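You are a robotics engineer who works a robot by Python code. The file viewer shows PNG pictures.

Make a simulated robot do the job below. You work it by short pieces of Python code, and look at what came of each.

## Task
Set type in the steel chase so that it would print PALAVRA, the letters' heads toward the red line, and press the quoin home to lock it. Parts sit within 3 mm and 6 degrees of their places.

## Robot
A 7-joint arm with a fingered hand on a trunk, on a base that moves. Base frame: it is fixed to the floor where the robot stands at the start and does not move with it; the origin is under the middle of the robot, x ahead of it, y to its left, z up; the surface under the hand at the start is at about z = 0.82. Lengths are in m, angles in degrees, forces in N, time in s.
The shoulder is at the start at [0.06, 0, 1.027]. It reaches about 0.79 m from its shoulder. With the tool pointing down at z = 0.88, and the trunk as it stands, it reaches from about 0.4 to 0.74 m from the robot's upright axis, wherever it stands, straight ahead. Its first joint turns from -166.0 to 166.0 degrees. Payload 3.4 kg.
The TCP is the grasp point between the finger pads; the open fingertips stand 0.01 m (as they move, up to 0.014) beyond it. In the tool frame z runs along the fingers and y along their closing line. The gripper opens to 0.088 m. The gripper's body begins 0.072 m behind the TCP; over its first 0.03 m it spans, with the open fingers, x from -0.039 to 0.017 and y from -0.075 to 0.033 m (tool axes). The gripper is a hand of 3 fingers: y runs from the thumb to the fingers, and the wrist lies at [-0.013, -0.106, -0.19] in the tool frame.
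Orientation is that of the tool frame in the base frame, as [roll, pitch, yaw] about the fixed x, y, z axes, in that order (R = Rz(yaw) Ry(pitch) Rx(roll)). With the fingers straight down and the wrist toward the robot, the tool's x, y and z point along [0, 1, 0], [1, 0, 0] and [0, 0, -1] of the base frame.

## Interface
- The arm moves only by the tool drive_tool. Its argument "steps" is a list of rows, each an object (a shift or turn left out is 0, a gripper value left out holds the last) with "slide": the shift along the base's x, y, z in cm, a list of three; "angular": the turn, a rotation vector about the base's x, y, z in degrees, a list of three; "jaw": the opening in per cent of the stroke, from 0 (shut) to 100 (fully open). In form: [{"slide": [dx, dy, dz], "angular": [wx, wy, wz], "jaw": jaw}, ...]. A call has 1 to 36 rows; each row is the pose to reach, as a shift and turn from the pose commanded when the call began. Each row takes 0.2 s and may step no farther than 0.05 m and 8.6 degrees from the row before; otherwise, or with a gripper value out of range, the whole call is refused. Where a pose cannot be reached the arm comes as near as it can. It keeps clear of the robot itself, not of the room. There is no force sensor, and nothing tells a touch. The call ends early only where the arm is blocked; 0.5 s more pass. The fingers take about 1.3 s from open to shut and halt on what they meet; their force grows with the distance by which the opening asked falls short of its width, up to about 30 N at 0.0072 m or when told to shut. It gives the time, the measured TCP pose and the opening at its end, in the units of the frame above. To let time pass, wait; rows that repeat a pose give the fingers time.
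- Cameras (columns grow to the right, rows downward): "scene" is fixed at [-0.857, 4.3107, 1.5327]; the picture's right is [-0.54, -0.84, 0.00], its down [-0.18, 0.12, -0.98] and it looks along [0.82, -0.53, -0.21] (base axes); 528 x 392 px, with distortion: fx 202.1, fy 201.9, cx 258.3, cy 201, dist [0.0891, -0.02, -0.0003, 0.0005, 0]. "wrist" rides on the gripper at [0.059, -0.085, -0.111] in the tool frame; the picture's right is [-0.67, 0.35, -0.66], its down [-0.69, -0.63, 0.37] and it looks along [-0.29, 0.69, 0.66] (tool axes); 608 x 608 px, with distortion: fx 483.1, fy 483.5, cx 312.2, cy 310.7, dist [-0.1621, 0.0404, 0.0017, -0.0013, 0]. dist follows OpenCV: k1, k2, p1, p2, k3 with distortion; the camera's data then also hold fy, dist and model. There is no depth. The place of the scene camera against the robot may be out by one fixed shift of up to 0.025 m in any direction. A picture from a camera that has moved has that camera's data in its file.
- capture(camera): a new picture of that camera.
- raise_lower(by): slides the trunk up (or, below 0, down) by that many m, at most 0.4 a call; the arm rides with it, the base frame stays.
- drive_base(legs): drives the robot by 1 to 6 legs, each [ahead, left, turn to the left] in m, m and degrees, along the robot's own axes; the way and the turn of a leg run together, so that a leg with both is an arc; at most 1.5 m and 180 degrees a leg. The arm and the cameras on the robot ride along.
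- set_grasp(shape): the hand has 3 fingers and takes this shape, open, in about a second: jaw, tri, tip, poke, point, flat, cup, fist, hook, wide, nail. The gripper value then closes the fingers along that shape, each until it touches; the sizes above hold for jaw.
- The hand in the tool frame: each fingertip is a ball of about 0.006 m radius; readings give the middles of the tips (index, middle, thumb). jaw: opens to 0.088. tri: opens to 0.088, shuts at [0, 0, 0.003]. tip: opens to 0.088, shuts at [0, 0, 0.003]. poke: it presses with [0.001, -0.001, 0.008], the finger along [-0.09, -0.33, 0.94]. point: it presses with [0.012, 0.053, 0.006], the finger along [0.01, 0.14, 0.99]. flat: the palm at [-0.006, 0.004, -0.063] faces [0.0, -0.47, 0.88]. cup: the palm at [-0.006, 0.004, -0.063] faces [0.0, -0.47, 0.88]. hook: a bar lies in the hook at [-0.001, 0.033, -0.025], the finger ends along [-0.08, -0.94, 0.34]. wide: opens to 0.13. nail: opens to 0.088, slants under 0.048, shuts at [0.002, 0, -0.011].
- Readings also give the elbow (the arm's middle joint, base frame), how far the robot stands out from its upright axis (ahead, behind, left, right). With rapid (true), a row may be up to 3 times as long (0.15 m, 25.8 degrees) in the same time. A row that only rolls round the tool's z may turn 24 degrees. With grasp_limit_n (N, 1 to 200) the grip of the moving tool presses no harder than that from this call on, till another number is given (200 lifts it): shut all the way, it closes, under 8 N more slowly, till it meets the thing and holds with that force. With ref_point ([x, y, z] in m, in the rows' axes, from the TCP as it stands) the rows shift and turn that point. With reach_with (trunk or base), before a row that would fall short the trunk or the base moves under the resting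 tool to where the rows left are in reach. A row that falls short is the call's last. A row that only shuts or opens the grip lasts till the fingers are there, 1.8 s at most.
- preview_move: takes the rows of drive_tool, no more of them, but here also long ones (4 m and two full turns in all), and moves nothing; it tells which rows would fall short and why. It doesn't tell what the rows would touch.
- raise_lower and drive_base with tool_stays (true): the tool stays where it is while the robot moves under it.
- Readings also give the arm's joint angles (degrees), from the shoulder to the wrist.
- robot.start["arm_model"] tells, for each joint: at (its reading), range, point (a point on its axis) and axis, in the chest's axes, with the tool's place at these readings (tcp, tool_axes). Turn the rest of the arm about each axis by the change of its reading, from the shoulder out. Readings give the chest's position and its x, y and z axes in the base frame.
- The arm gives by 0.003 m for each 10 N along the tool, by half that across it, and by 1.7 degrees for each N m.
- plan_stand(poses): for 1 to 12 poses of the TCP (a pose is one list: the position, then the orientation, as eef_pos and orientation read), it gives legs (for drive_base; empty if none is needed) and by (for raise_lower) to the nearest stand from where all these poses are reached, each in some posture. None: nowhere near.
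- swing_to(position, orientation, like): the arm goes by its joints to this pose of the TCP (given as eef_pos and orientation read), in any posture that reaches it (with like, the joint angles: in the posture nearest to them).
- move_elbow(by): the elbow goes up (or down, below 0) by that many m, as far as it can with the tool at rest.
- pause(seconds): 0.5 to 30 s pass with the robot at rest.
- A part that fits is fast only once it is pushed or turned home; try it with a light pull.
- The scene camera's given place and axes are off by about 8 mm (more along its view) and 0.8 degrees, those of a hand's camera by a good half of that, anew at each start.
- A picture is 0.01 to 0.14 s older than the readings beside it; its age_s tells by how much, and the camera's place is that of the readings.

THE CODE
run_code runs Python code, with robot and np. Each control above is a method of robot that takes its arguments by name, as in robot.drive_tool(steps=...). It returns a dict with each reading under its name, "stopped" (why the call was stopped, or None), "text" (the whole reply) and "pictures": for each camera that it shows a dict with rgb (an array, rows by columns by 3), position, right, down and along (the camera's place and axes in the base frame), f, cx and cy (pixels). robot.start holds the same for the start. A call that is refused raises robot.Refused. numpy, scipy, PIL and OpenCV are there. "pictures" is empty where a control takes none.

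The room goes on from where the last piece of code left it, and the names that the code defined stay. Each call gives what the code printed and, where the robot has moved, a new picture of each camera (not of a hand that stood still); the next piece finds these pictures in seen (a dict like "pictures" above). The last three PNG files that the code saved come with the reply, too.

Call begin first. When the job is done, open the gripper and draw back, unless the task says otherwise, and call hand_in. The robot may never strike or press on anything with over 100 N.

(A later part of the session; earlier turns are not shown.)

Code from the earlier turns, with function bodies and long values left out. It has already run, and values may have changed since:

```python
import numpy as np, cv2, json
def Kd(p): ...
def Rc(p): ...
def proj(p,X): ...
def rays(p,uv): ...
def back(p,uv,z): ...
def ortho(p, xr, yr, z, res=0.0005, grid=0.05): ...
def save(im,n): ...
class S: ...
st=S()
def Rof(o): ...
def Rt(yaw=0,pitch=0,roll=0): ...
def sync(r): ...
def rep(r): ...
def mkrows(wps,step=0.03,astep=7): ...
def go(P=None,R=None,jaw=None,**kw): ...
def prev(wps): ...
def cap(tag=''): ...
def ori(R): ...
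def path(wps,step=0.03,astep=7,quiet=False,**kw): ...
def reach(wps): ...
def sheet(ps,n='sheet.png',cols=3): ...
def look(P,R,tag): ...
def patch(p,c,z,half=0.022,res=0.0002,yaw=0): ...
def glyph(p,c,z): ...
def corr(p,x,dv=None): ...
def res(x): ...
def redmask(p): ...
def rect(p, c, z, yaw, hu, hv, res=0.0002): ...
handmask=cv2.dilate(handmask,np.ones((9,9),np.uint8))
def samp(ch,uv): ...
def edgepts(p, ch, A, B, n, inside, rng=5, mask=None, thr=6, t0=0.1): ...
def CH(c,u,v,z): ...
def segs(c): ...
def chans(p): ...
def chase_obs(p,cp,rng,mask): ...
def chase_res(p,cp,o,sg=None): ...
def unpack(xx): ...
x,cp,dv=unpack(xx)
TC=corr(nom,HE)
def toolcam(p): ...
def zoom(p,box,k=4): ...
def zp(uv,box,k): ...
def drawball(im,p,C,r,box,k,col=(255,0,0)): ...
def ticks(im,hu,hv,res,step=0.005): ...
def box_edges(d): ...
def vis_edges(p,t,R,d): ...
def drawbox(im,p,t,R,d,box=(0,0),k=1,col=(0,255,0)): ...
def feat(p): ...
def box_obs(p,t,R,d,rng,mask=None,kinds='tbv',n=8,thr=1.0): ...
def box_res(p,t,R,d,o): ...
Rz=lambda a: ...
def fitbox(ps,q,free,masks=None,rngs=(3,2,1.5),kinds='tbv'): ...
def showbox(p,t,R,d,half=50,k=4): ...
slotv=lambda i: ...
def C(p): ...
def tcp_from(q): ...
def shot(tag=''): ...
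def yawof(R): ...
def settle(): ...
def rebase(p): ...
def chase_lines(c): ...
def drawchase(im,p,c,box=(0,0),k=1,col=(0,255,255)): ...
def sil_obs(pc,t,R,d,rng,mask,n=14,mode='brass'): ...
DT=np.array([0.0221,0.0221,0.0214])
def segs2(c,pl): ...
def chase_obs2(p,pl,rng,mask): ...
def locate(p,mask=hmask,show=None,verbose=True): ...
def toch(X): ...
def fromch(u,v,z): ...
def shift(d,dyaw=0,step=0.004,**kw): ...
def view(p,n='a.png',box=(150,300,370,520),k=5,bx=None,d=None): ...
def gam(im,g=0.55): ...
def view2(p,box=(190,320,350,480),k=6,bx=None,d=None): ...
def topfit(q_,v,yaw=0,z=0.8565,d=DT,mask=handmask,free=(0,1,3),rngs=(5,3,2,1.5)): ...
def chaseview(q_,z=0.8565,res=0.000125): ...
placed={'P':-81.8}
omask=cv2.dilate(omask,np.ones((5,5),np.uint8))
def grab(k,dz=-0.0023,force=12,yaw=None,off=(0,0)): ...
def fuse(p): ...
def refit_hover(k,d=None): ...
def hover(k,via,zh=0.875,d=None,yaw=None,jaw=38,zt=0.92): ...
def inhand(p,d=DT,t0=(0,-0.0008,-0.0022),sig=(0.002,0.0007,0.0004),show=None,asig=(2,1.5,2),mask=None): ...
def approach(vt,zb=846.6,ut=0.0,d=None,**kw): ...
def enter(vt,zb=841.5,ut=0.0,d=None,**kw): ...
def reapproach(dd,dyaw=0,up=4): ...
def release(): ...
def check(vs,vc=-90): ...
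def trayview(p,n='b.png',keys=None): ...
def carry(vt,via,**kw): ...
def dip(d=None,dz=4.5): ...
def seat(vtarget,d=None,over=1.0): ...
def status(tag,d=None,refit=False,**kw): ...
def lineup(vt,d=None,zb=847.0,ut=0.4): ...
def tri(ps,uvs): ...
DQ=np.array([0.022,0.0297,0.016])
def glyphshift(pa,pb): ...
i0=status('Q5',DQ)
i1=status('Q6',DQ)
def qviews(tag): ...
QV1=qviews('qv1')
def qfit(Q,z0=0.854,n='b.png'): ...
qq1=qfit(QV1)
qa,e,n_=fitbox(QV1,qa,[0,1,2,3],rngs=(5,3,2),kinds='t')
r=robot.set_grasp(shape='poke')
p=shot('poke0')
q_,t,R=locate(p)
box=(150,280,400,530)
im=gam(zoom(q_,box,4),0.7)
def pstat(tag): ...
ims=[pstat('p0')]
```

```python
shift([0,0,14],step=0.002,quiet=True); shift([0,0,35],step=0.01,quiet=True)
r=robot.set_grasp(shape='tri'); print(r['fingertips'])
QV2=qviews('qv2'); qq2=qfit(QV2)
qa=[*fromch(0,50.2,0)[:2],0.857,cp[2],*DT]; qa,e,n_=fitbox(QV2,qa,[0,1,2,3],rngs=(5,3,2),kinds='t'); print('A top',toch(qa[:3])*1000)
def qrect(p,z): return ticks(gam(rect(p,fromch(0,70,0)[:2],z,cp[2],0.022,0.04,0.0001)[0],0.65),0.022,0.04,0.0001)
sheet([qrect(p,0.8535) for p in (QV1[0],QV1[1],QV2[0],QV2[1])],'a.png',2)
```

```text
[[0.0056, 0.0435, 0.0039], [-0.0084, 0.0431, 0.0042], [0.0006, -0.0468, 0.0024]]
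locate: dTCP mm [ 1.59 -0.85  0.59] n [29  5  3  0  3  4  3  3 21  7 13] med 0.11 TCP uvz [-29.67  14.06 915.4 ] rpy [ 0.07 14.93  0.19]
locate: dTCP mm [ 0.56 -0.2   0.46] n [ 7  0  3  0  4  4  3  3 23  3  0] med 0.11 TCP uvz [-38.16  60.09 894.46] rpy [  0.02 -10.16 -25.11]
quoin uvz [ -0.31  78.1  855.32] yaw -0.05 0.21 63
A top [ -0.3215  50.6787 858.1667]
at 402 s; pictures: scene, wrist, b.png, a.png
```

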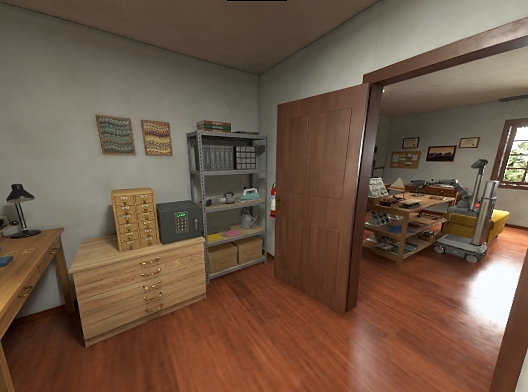

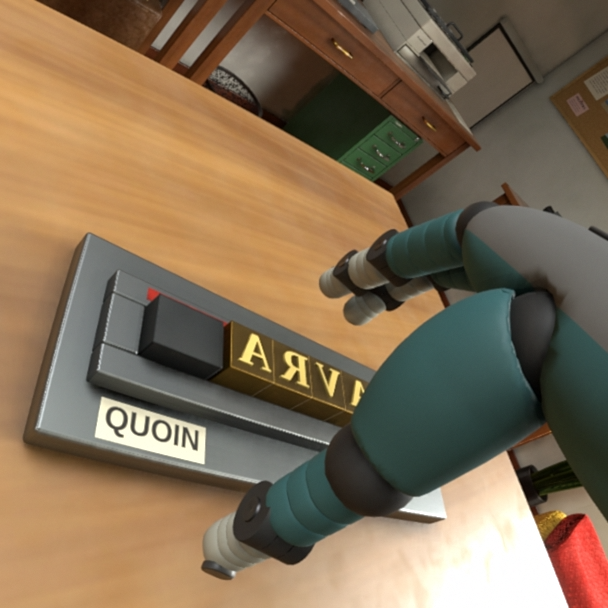

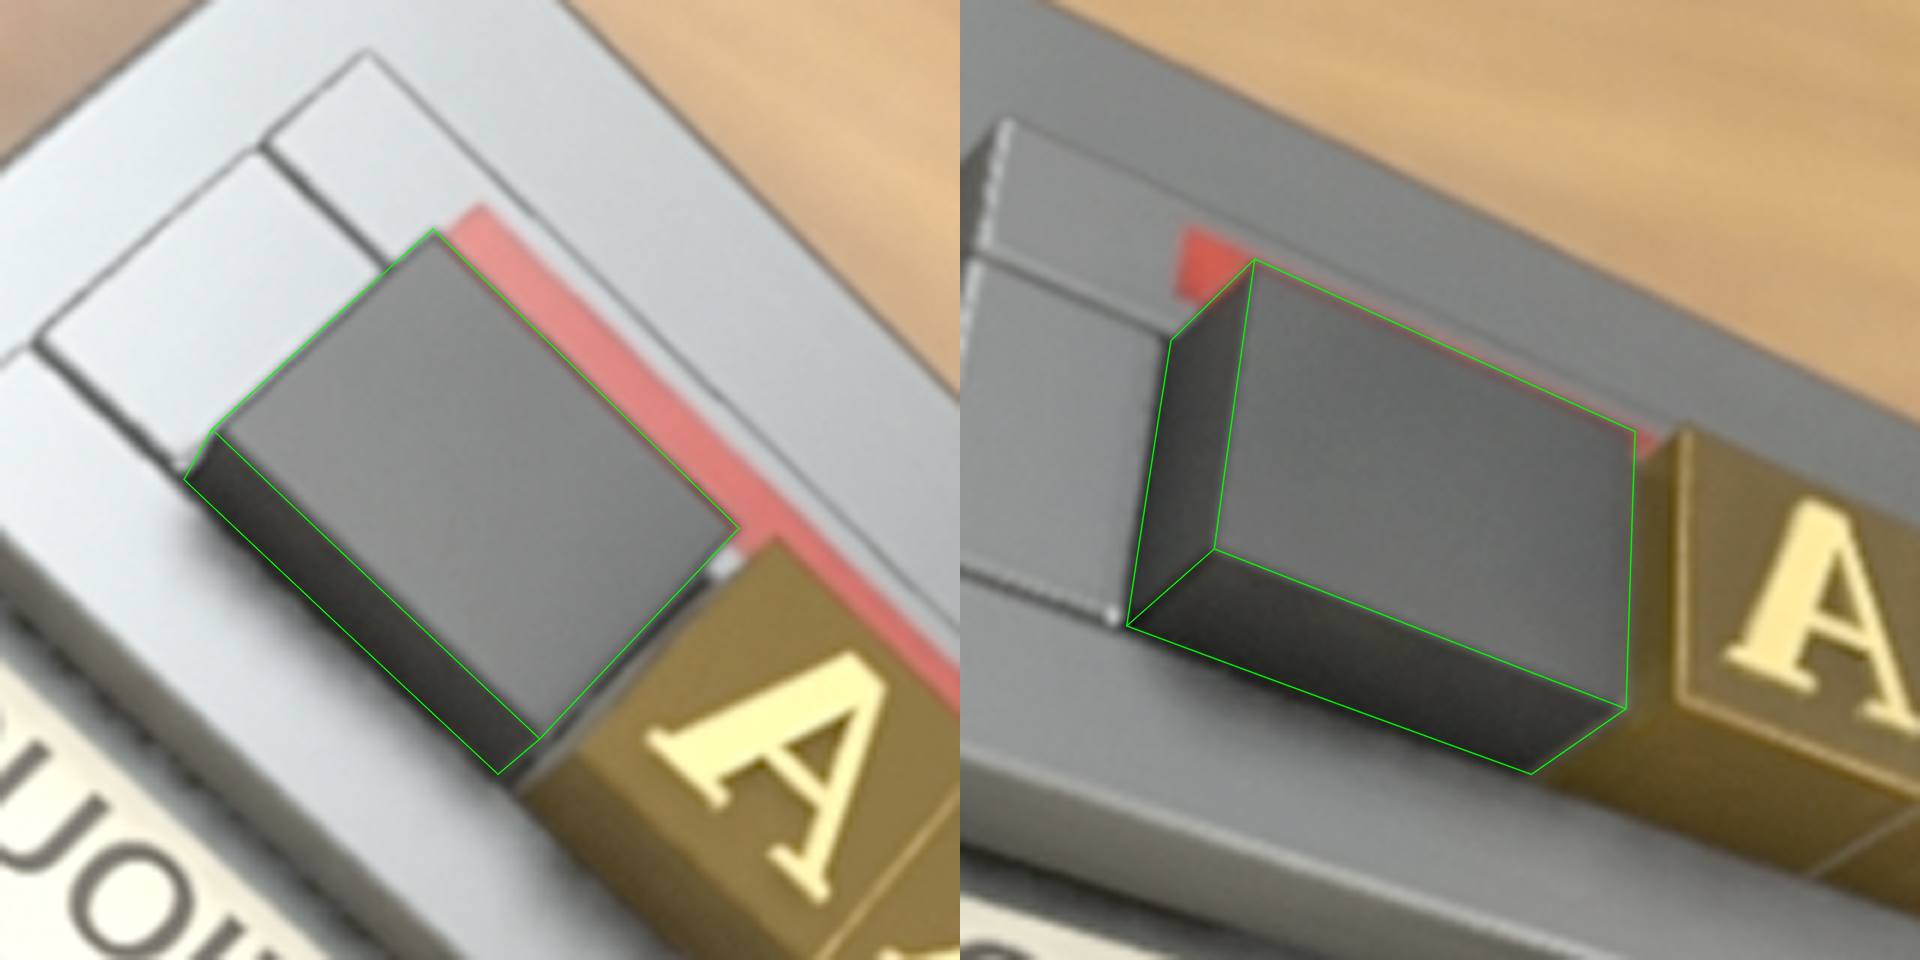

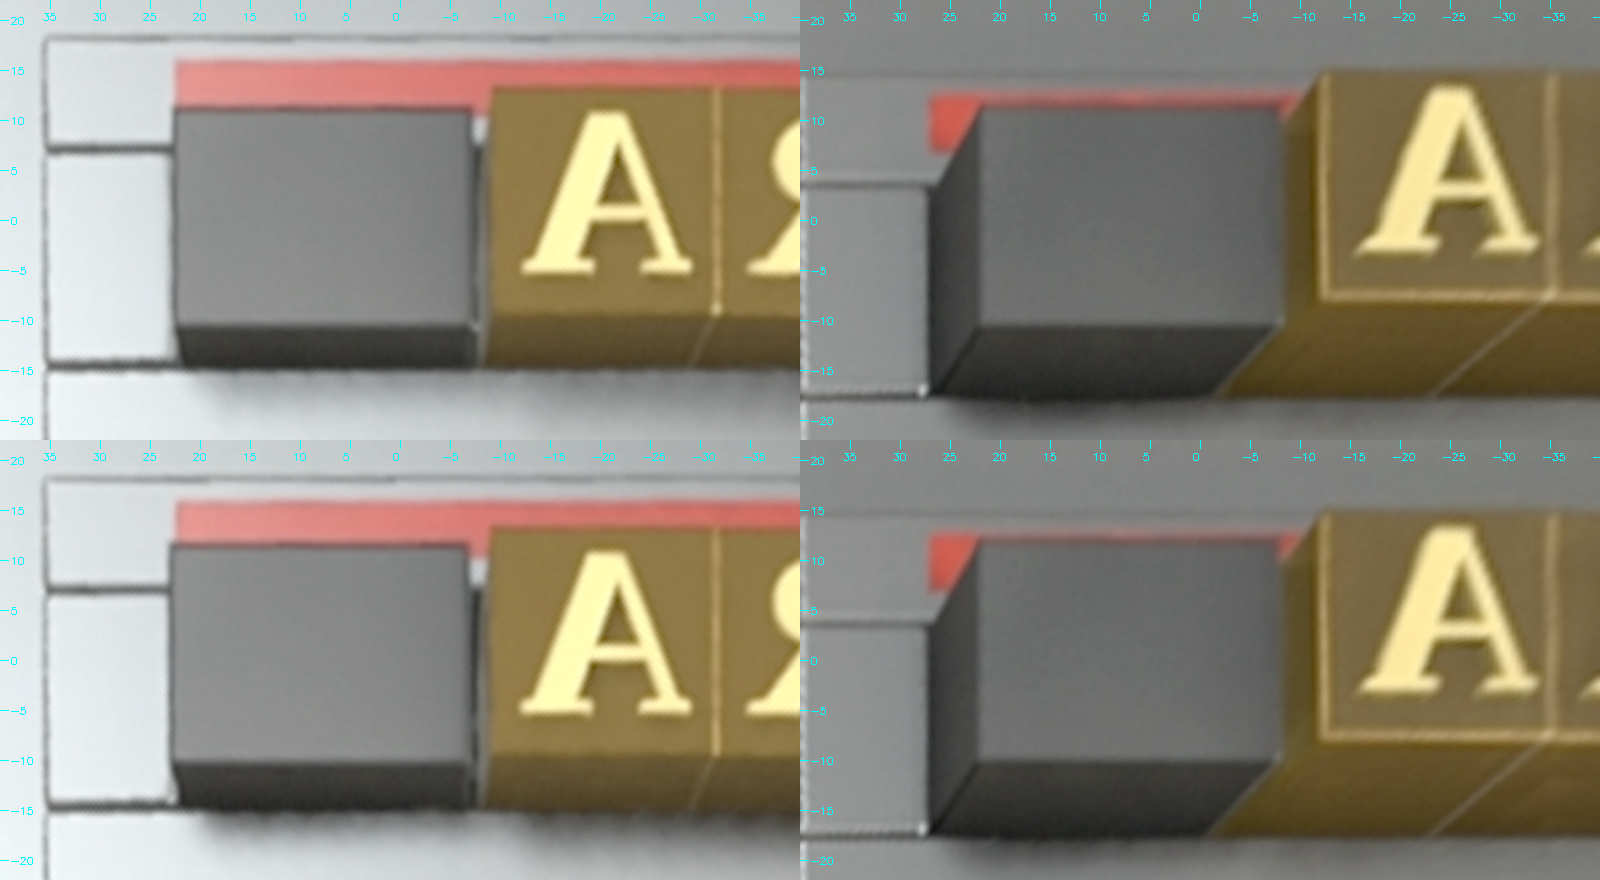

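```python
go(fromch(0,78,905),Rt(cp[2]),38,quiet=True,step=0.012,astep=3)
go(fromch(-0.5,78,875),step=0.008,quiet=True)
p=shot('t0'); q_,t,R=locate(p,omask)
shift(np.array([0.6,79.0,857.3])-toch(t)*1000,step=0.003,quiet=True)
def tstat(tag):
    p=shot(tag); q_,t,R=locate(p,verbose=False)
    print(tag,'aim z %.1f'%(st.pos[2]*1000),'TCP uvz',(toch(t)*1000).round(1),'w',st.r['grip_width'],st.r['fingertips'])
    box=(190,320,350,480); im=gam(zoom(q_,box,5),0.7); drawbox(im,q_,qq2[:3],Rz(qq2[3]),[0.022,0.0297,0.0105],box,5); return im
ims=[tstat('t1')]
go(st.pos,st.R,jaw=0,grasp_limit_n=4,quiet=True); robot.pause(seconds=1.0); ims.append(tstat('t2'))
shift([0,0,2],step=0.0005,quiet=True); ims.append(tstat('t3'))
shift([0,0,2],step=0.0005,quiet=True); ims.append(tstat('t4'))
sheet(ims,'a.png',2)
```

```text
locate: dTCP mm [ 1.26 -0.83  0.96] n [ 8  0  3  0  4  4  3  3 14  3  0] med 0.09 TCP uvz [  0.59  78.11 875.27] rpy [-0.15  0.01 -0.07]
t1 aim z 857.0 TCP uvz [  1.   77.8 857.3] w 0.0333 [[0.0081, 0.0231, 0.0028], [-0.0072, 0.0226, 0.0027], [-0.0008, -0.0224, 0.0026]]
t2 aim z 857.0 TCP uvz [  0.9  78.4 857.1] w 0.0194 [[0.0064, 0.0145, 0.0035], [-0.0072, 0.0157, 0.0027], [-0.0006, -0.0178, 0.0017]]
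t3 aim z 859.0 TCP uvz [  1.1  78.8 858. ] w 0.0191 [[0.0068, 0.0136, 0.0035], [-0.007, 0.0135, 0.0031], [-0.0005, -0.017, 0.0014]]
t4 aim z 861.0 TCP uvz [  1.1  79.7 862.2] w 0.0158 [[0.0065, 0.0109, 0.0035], [-0.0078, 0.0131, 0.0014], [0.0014, -0.0124, 0.0021]]
at 414 s; pictures: scene, wrist, a.png
```

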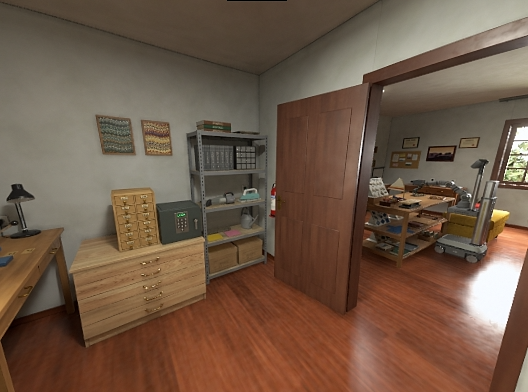

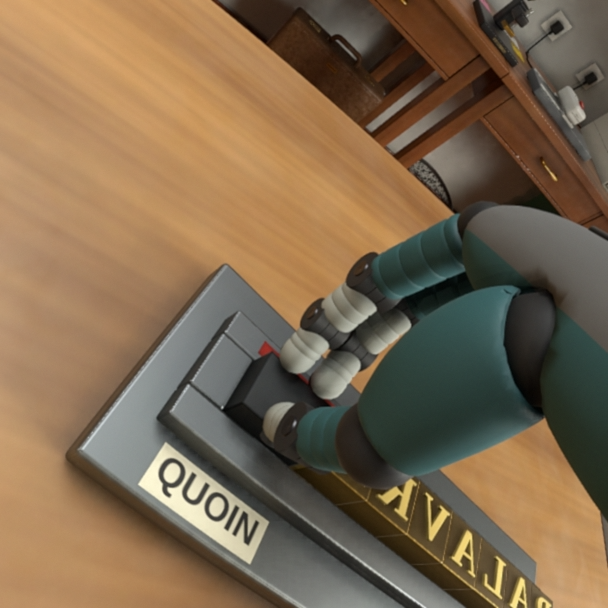

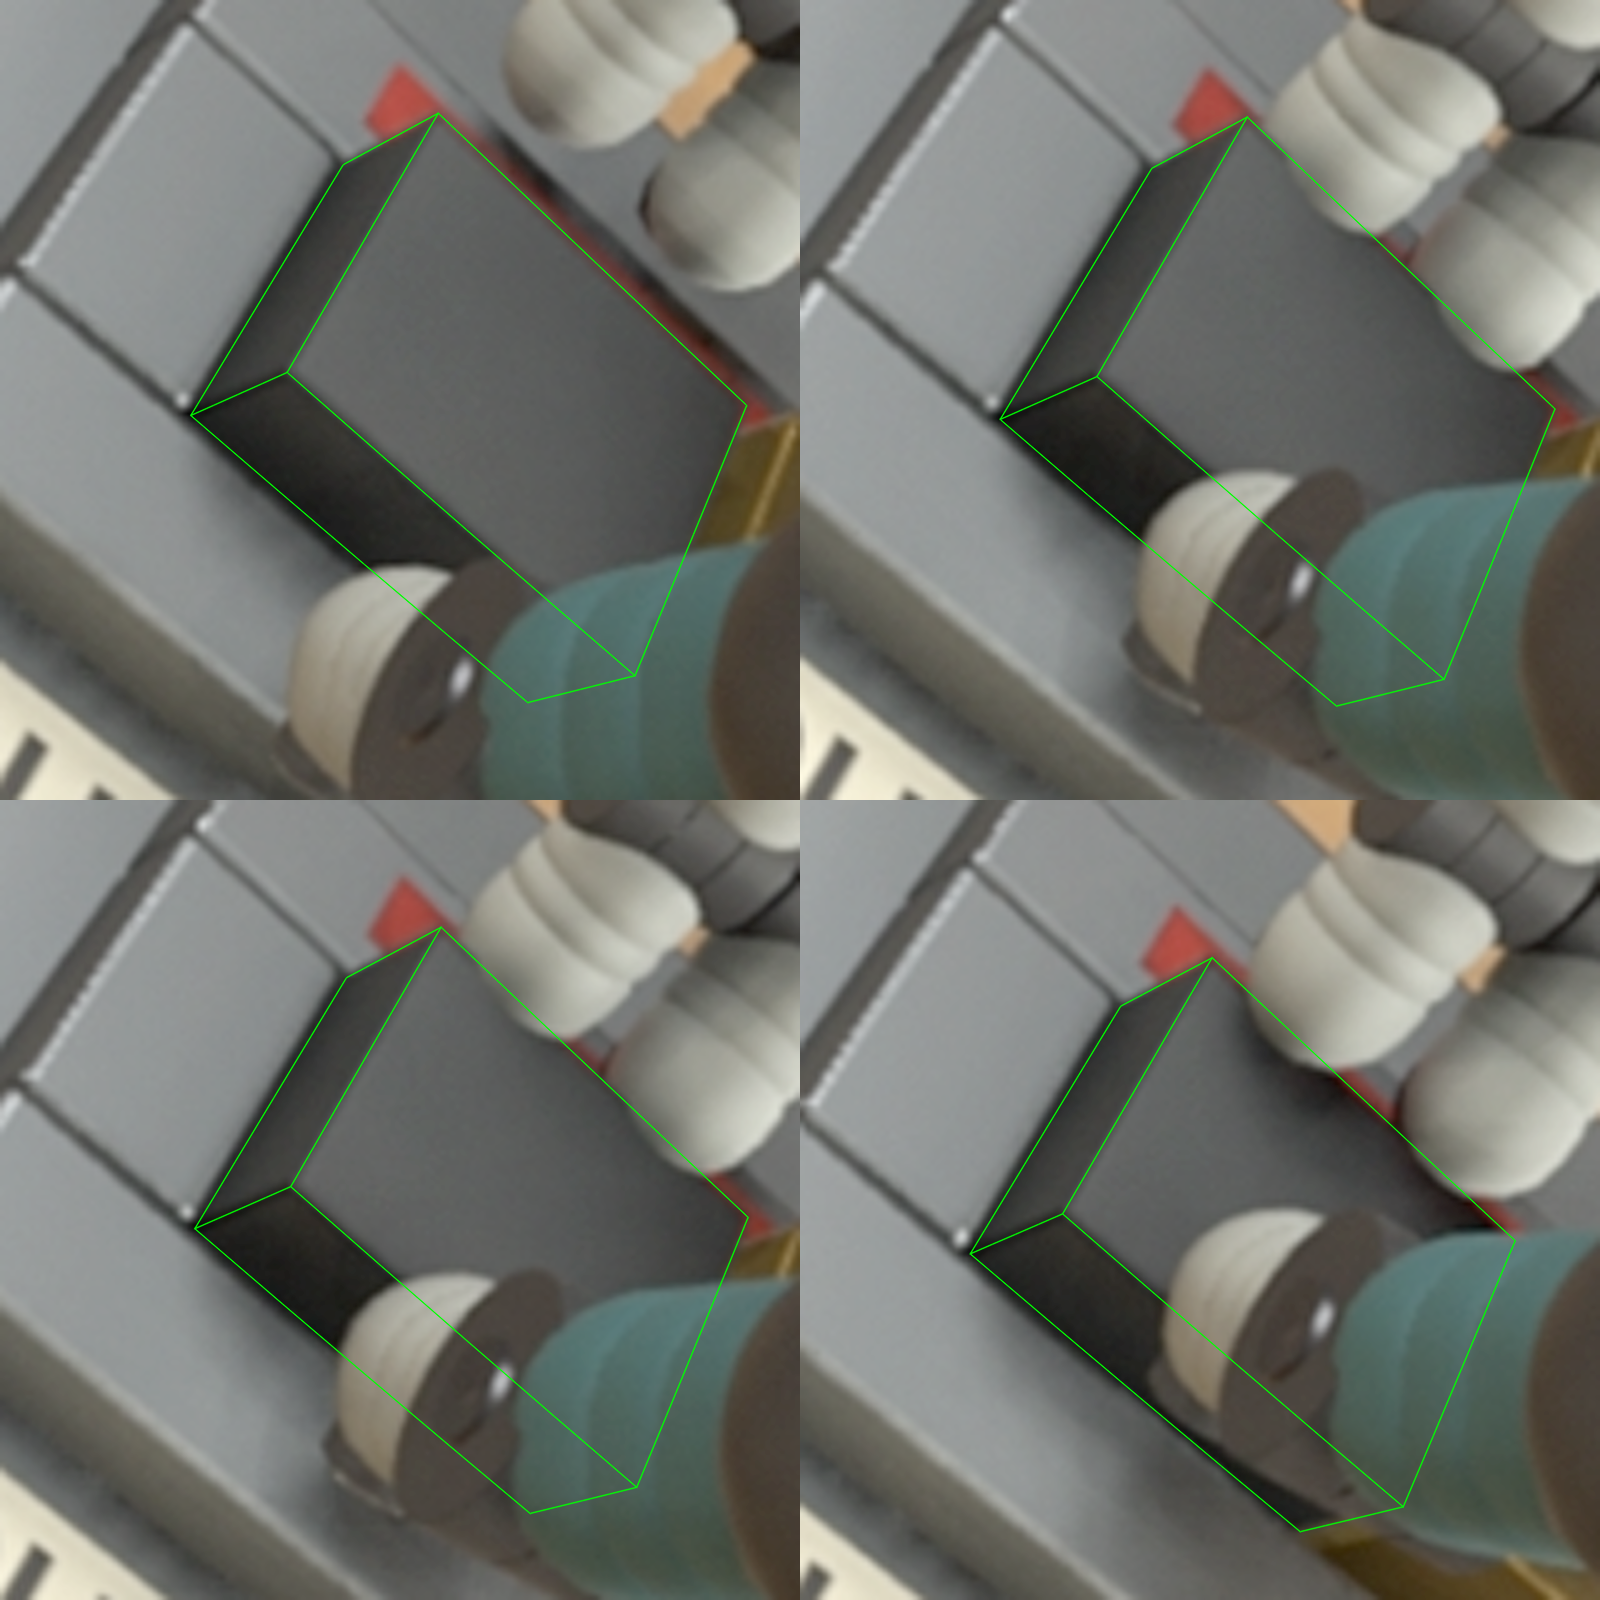

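```python
go(st.pos,st.R,jaw=38,quiet=True); robot.pause(seconds=0.5)
shift([0,0,-6.0],step=0.0015,quiet=True)
ims=[tstat('t1')]
go(st.pos,st.R,jaw=0,grasp_limit_n=6,quiet=True); robot.pause(seconds=1.0); ims.append(tstat('t2'))
shift([0,0,1.8],step=0.0005,quiet=True); ims.append(tstat('t3'))
shift([0,0,1.4],step=0.0005,quiet=True); ims.append(tstat('t4'))
sheet(ims,'a.png',2)
```

```text
t1 aim z 855.0 TCP uvz [  0.5  79.1 855.9] w 0.0321 [[0.0063, 0.0215, 0.0045], [-0.0066, 0.0235, 0.0031], [-0.0001, -0.0232, 0.0027]]
t2 aim z 855.0 TCP uvz [  1.   79.3 855.3] w 0.0183 [[0.0071, 0.0138, 0.003], [-0.0076, 0.0144, 0.0041], [0.0002, -0.0163, 0.0022]]
t3 aim z 856.8 TCP uvz [  1.3  78.9 855.4] w 0.0184 [[0.0071, 0.0138, 0.003], [-0.0071, 0.0134, 0.003], [0.0, -0.0164, 0.0025]]
t4 aim z 858.2 TCP uvz [  1.3  79.  855.9] w 0.0184 [[0.0071, 0.0138, 0.003], [-0.0071, 0.0134, 0.003], [0.0, -0.0164, 0.0025]]
at 420 s; pictures: scene, wrist, a.png
```

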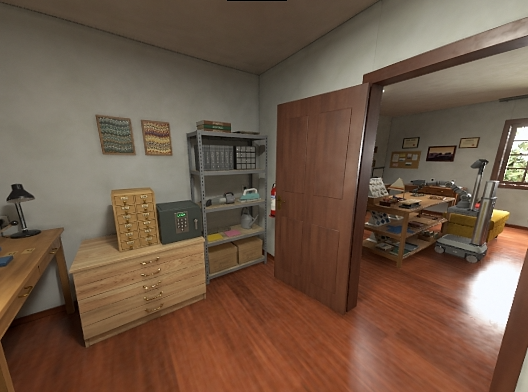

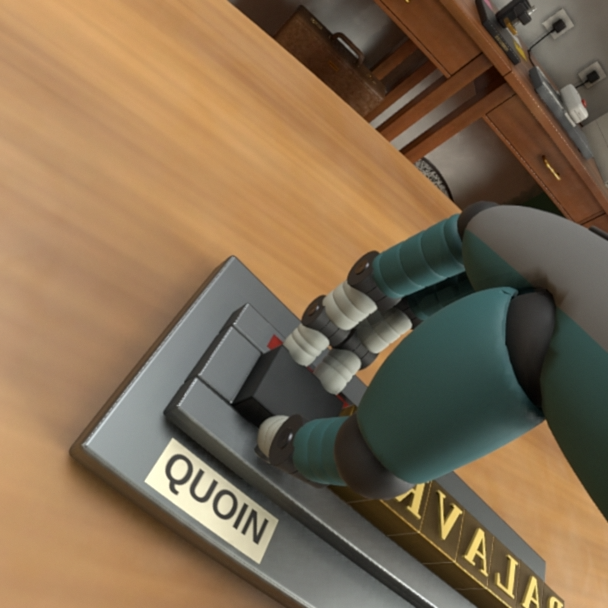

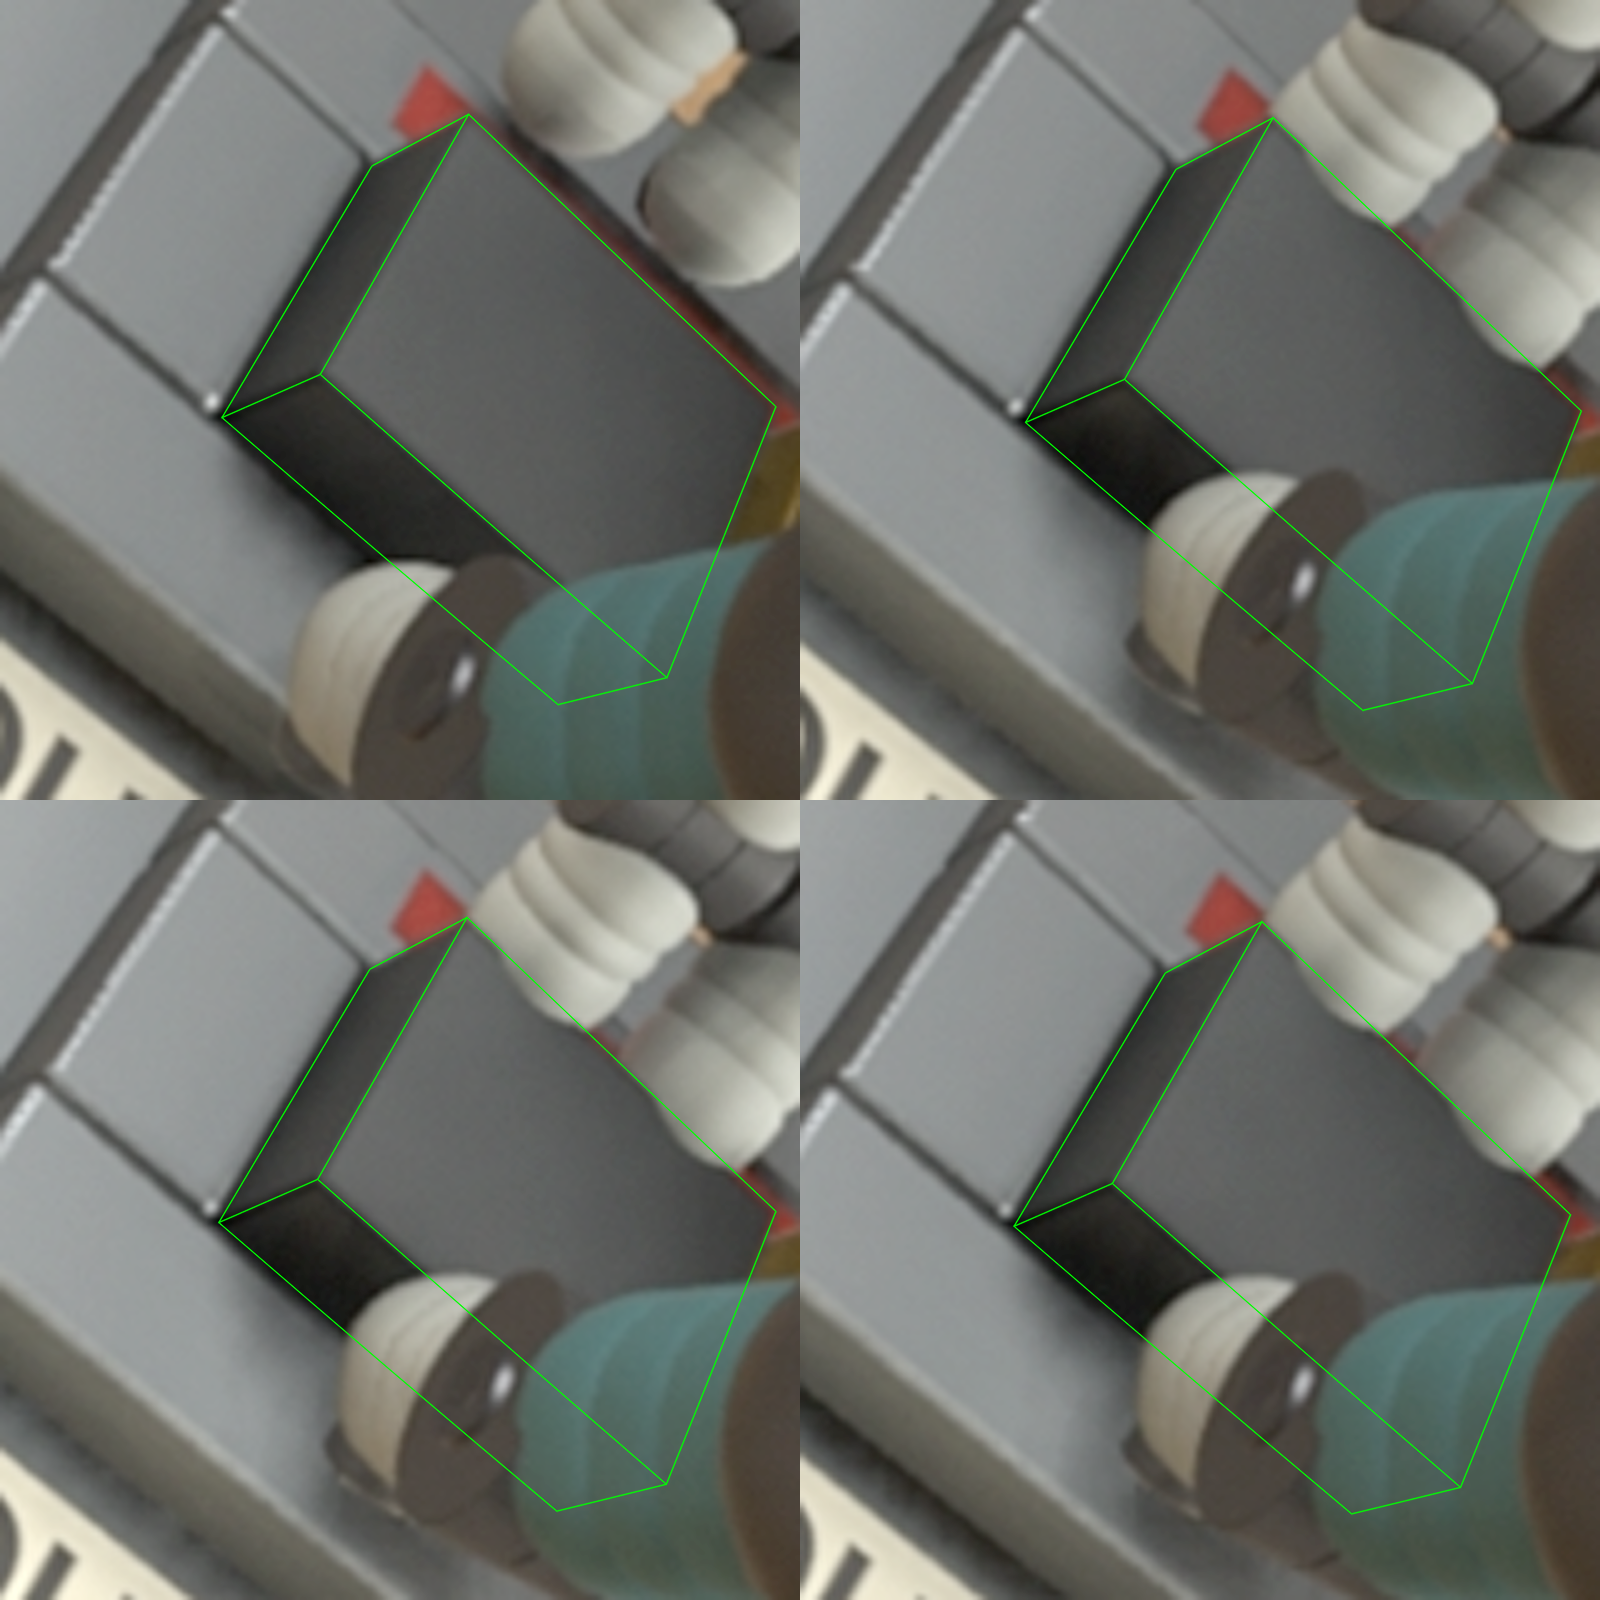

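```python
shift([0,0,-2.8],step=0.0008,quiet=True)
go(st.pos,st.R,jaw=40,quiet=True); robot.pause(seconds=0.8); print(st.r['grip_width'])
shift([0,0,40],step=0.006,quiet=True)
go(fromch(-45,-45,945),Rt(cp[2],20),100,quiet=True,step=0.015,astep=3,grasp_limit_n=200); robot.pause(seconds=1.0)
p=shot('final'); q_,t,R=locate(p,handmask)
for v in [-82,-60,-38,-16,6,28,50]: topfit(q_,v,z=0.858)
topfit(q_,78,z=0.8553,d=DQ)
im=chaseview(q_,0.858)
plain=rect(q_,fromch(0,0,0)[:2],0.859,cp[2],0.03,0.115,0.000125)[0]
save(np.vstack([im,plain[:,::-1]]),'a.png')
go([0.45,-0.10,1.03],Rt(0,25),quiet=True,step=0.02,astep=4); robot.pause(seconds=1.0)
p=shot('finaltray'); placed['Q']=78; trayview(p)
```

```text
0.035
locate: dTCP mm [0.34 0.   0.63] n [40  5  3  3  0  3  1  0 23  0  8] med 0.08 TCP uvz [-45.   -46.19 944.31] rpy [-0.04 19.86 -0.05]
u -0.05 v -81.83 z 858.0 yaw 0.1 err 0.27 n 32
u 0.28 v -59.60 z 858.0 yaw 0.1 err 0.10 n 32
u -0.08 v -37.52 z 858.0 yaw -0.0 err 0.09 n 32
u -0.27 v -16.55 z 858.0 yaw 0.1 err 0.03 n 24
u -0.12 v 5.64 z 858.0 yaw 0.0 err 0.08 n 32
u -0.22 v 27.76 z 858.0 yaw -0.0 err 0.10 n 24
u -0.09 v 49.98 z 858.0 yaw 0.2 err 0.19 n 32
u 0.10 v 78.04 z 855.3 yaw 0.1 err 0.21 n 25
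at 432 s; pictures: scene, wrist, a.png, b.png
```

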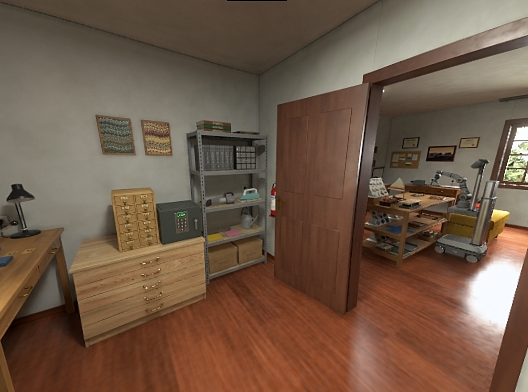

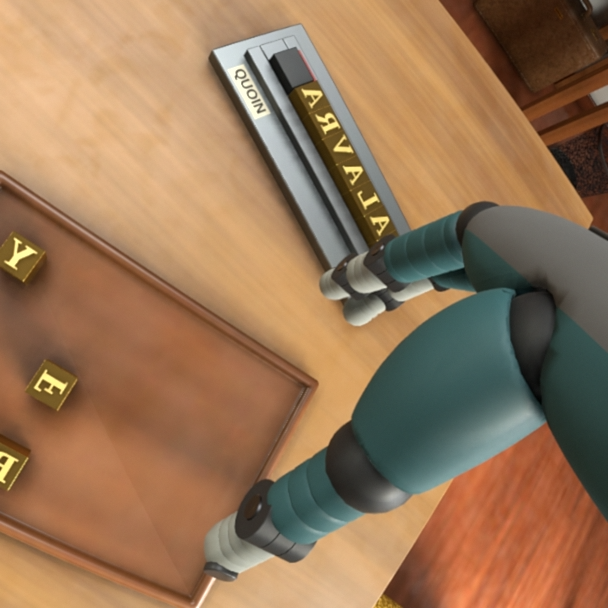

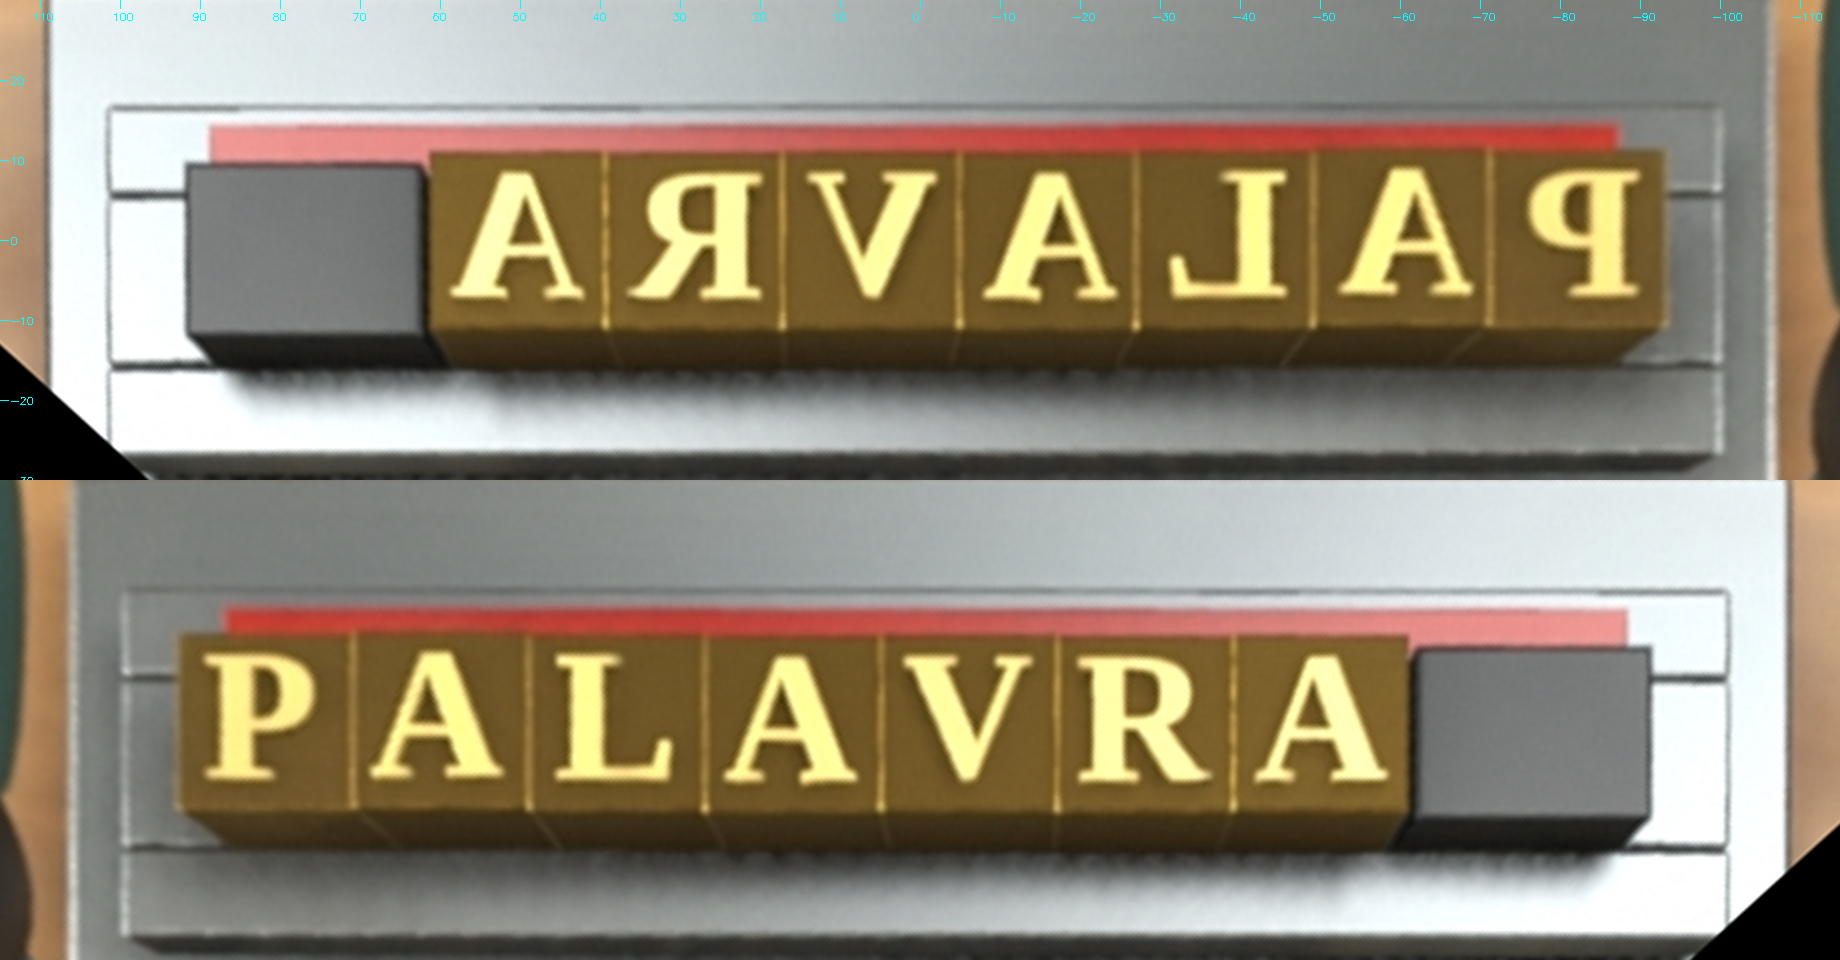

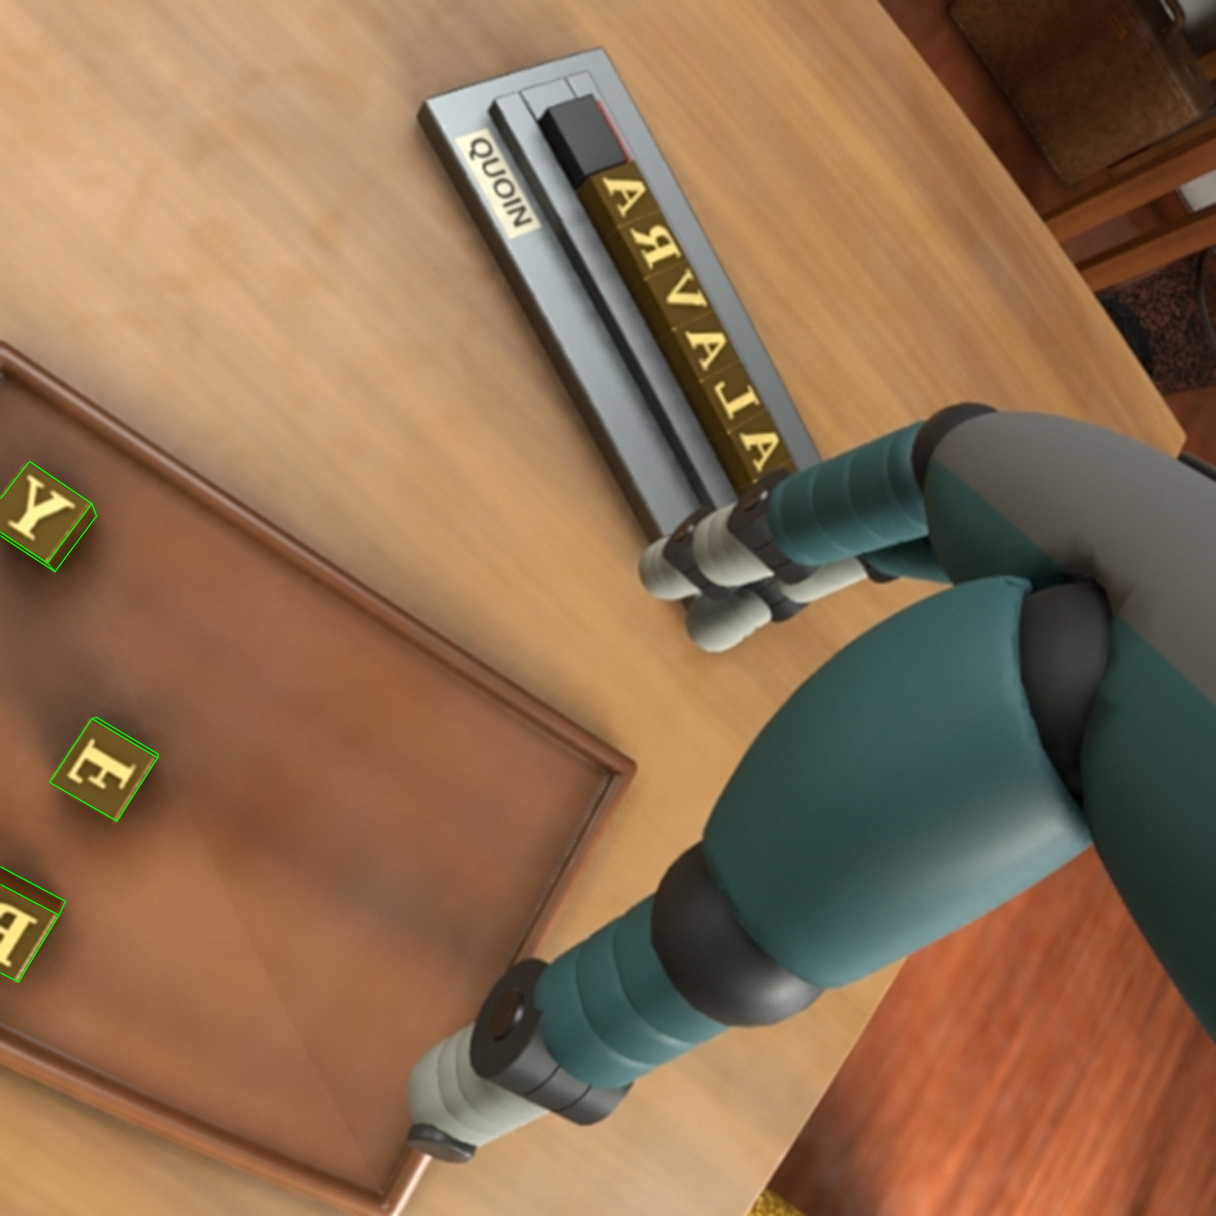

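Request:
hand_in()

```text
Handed in.
```

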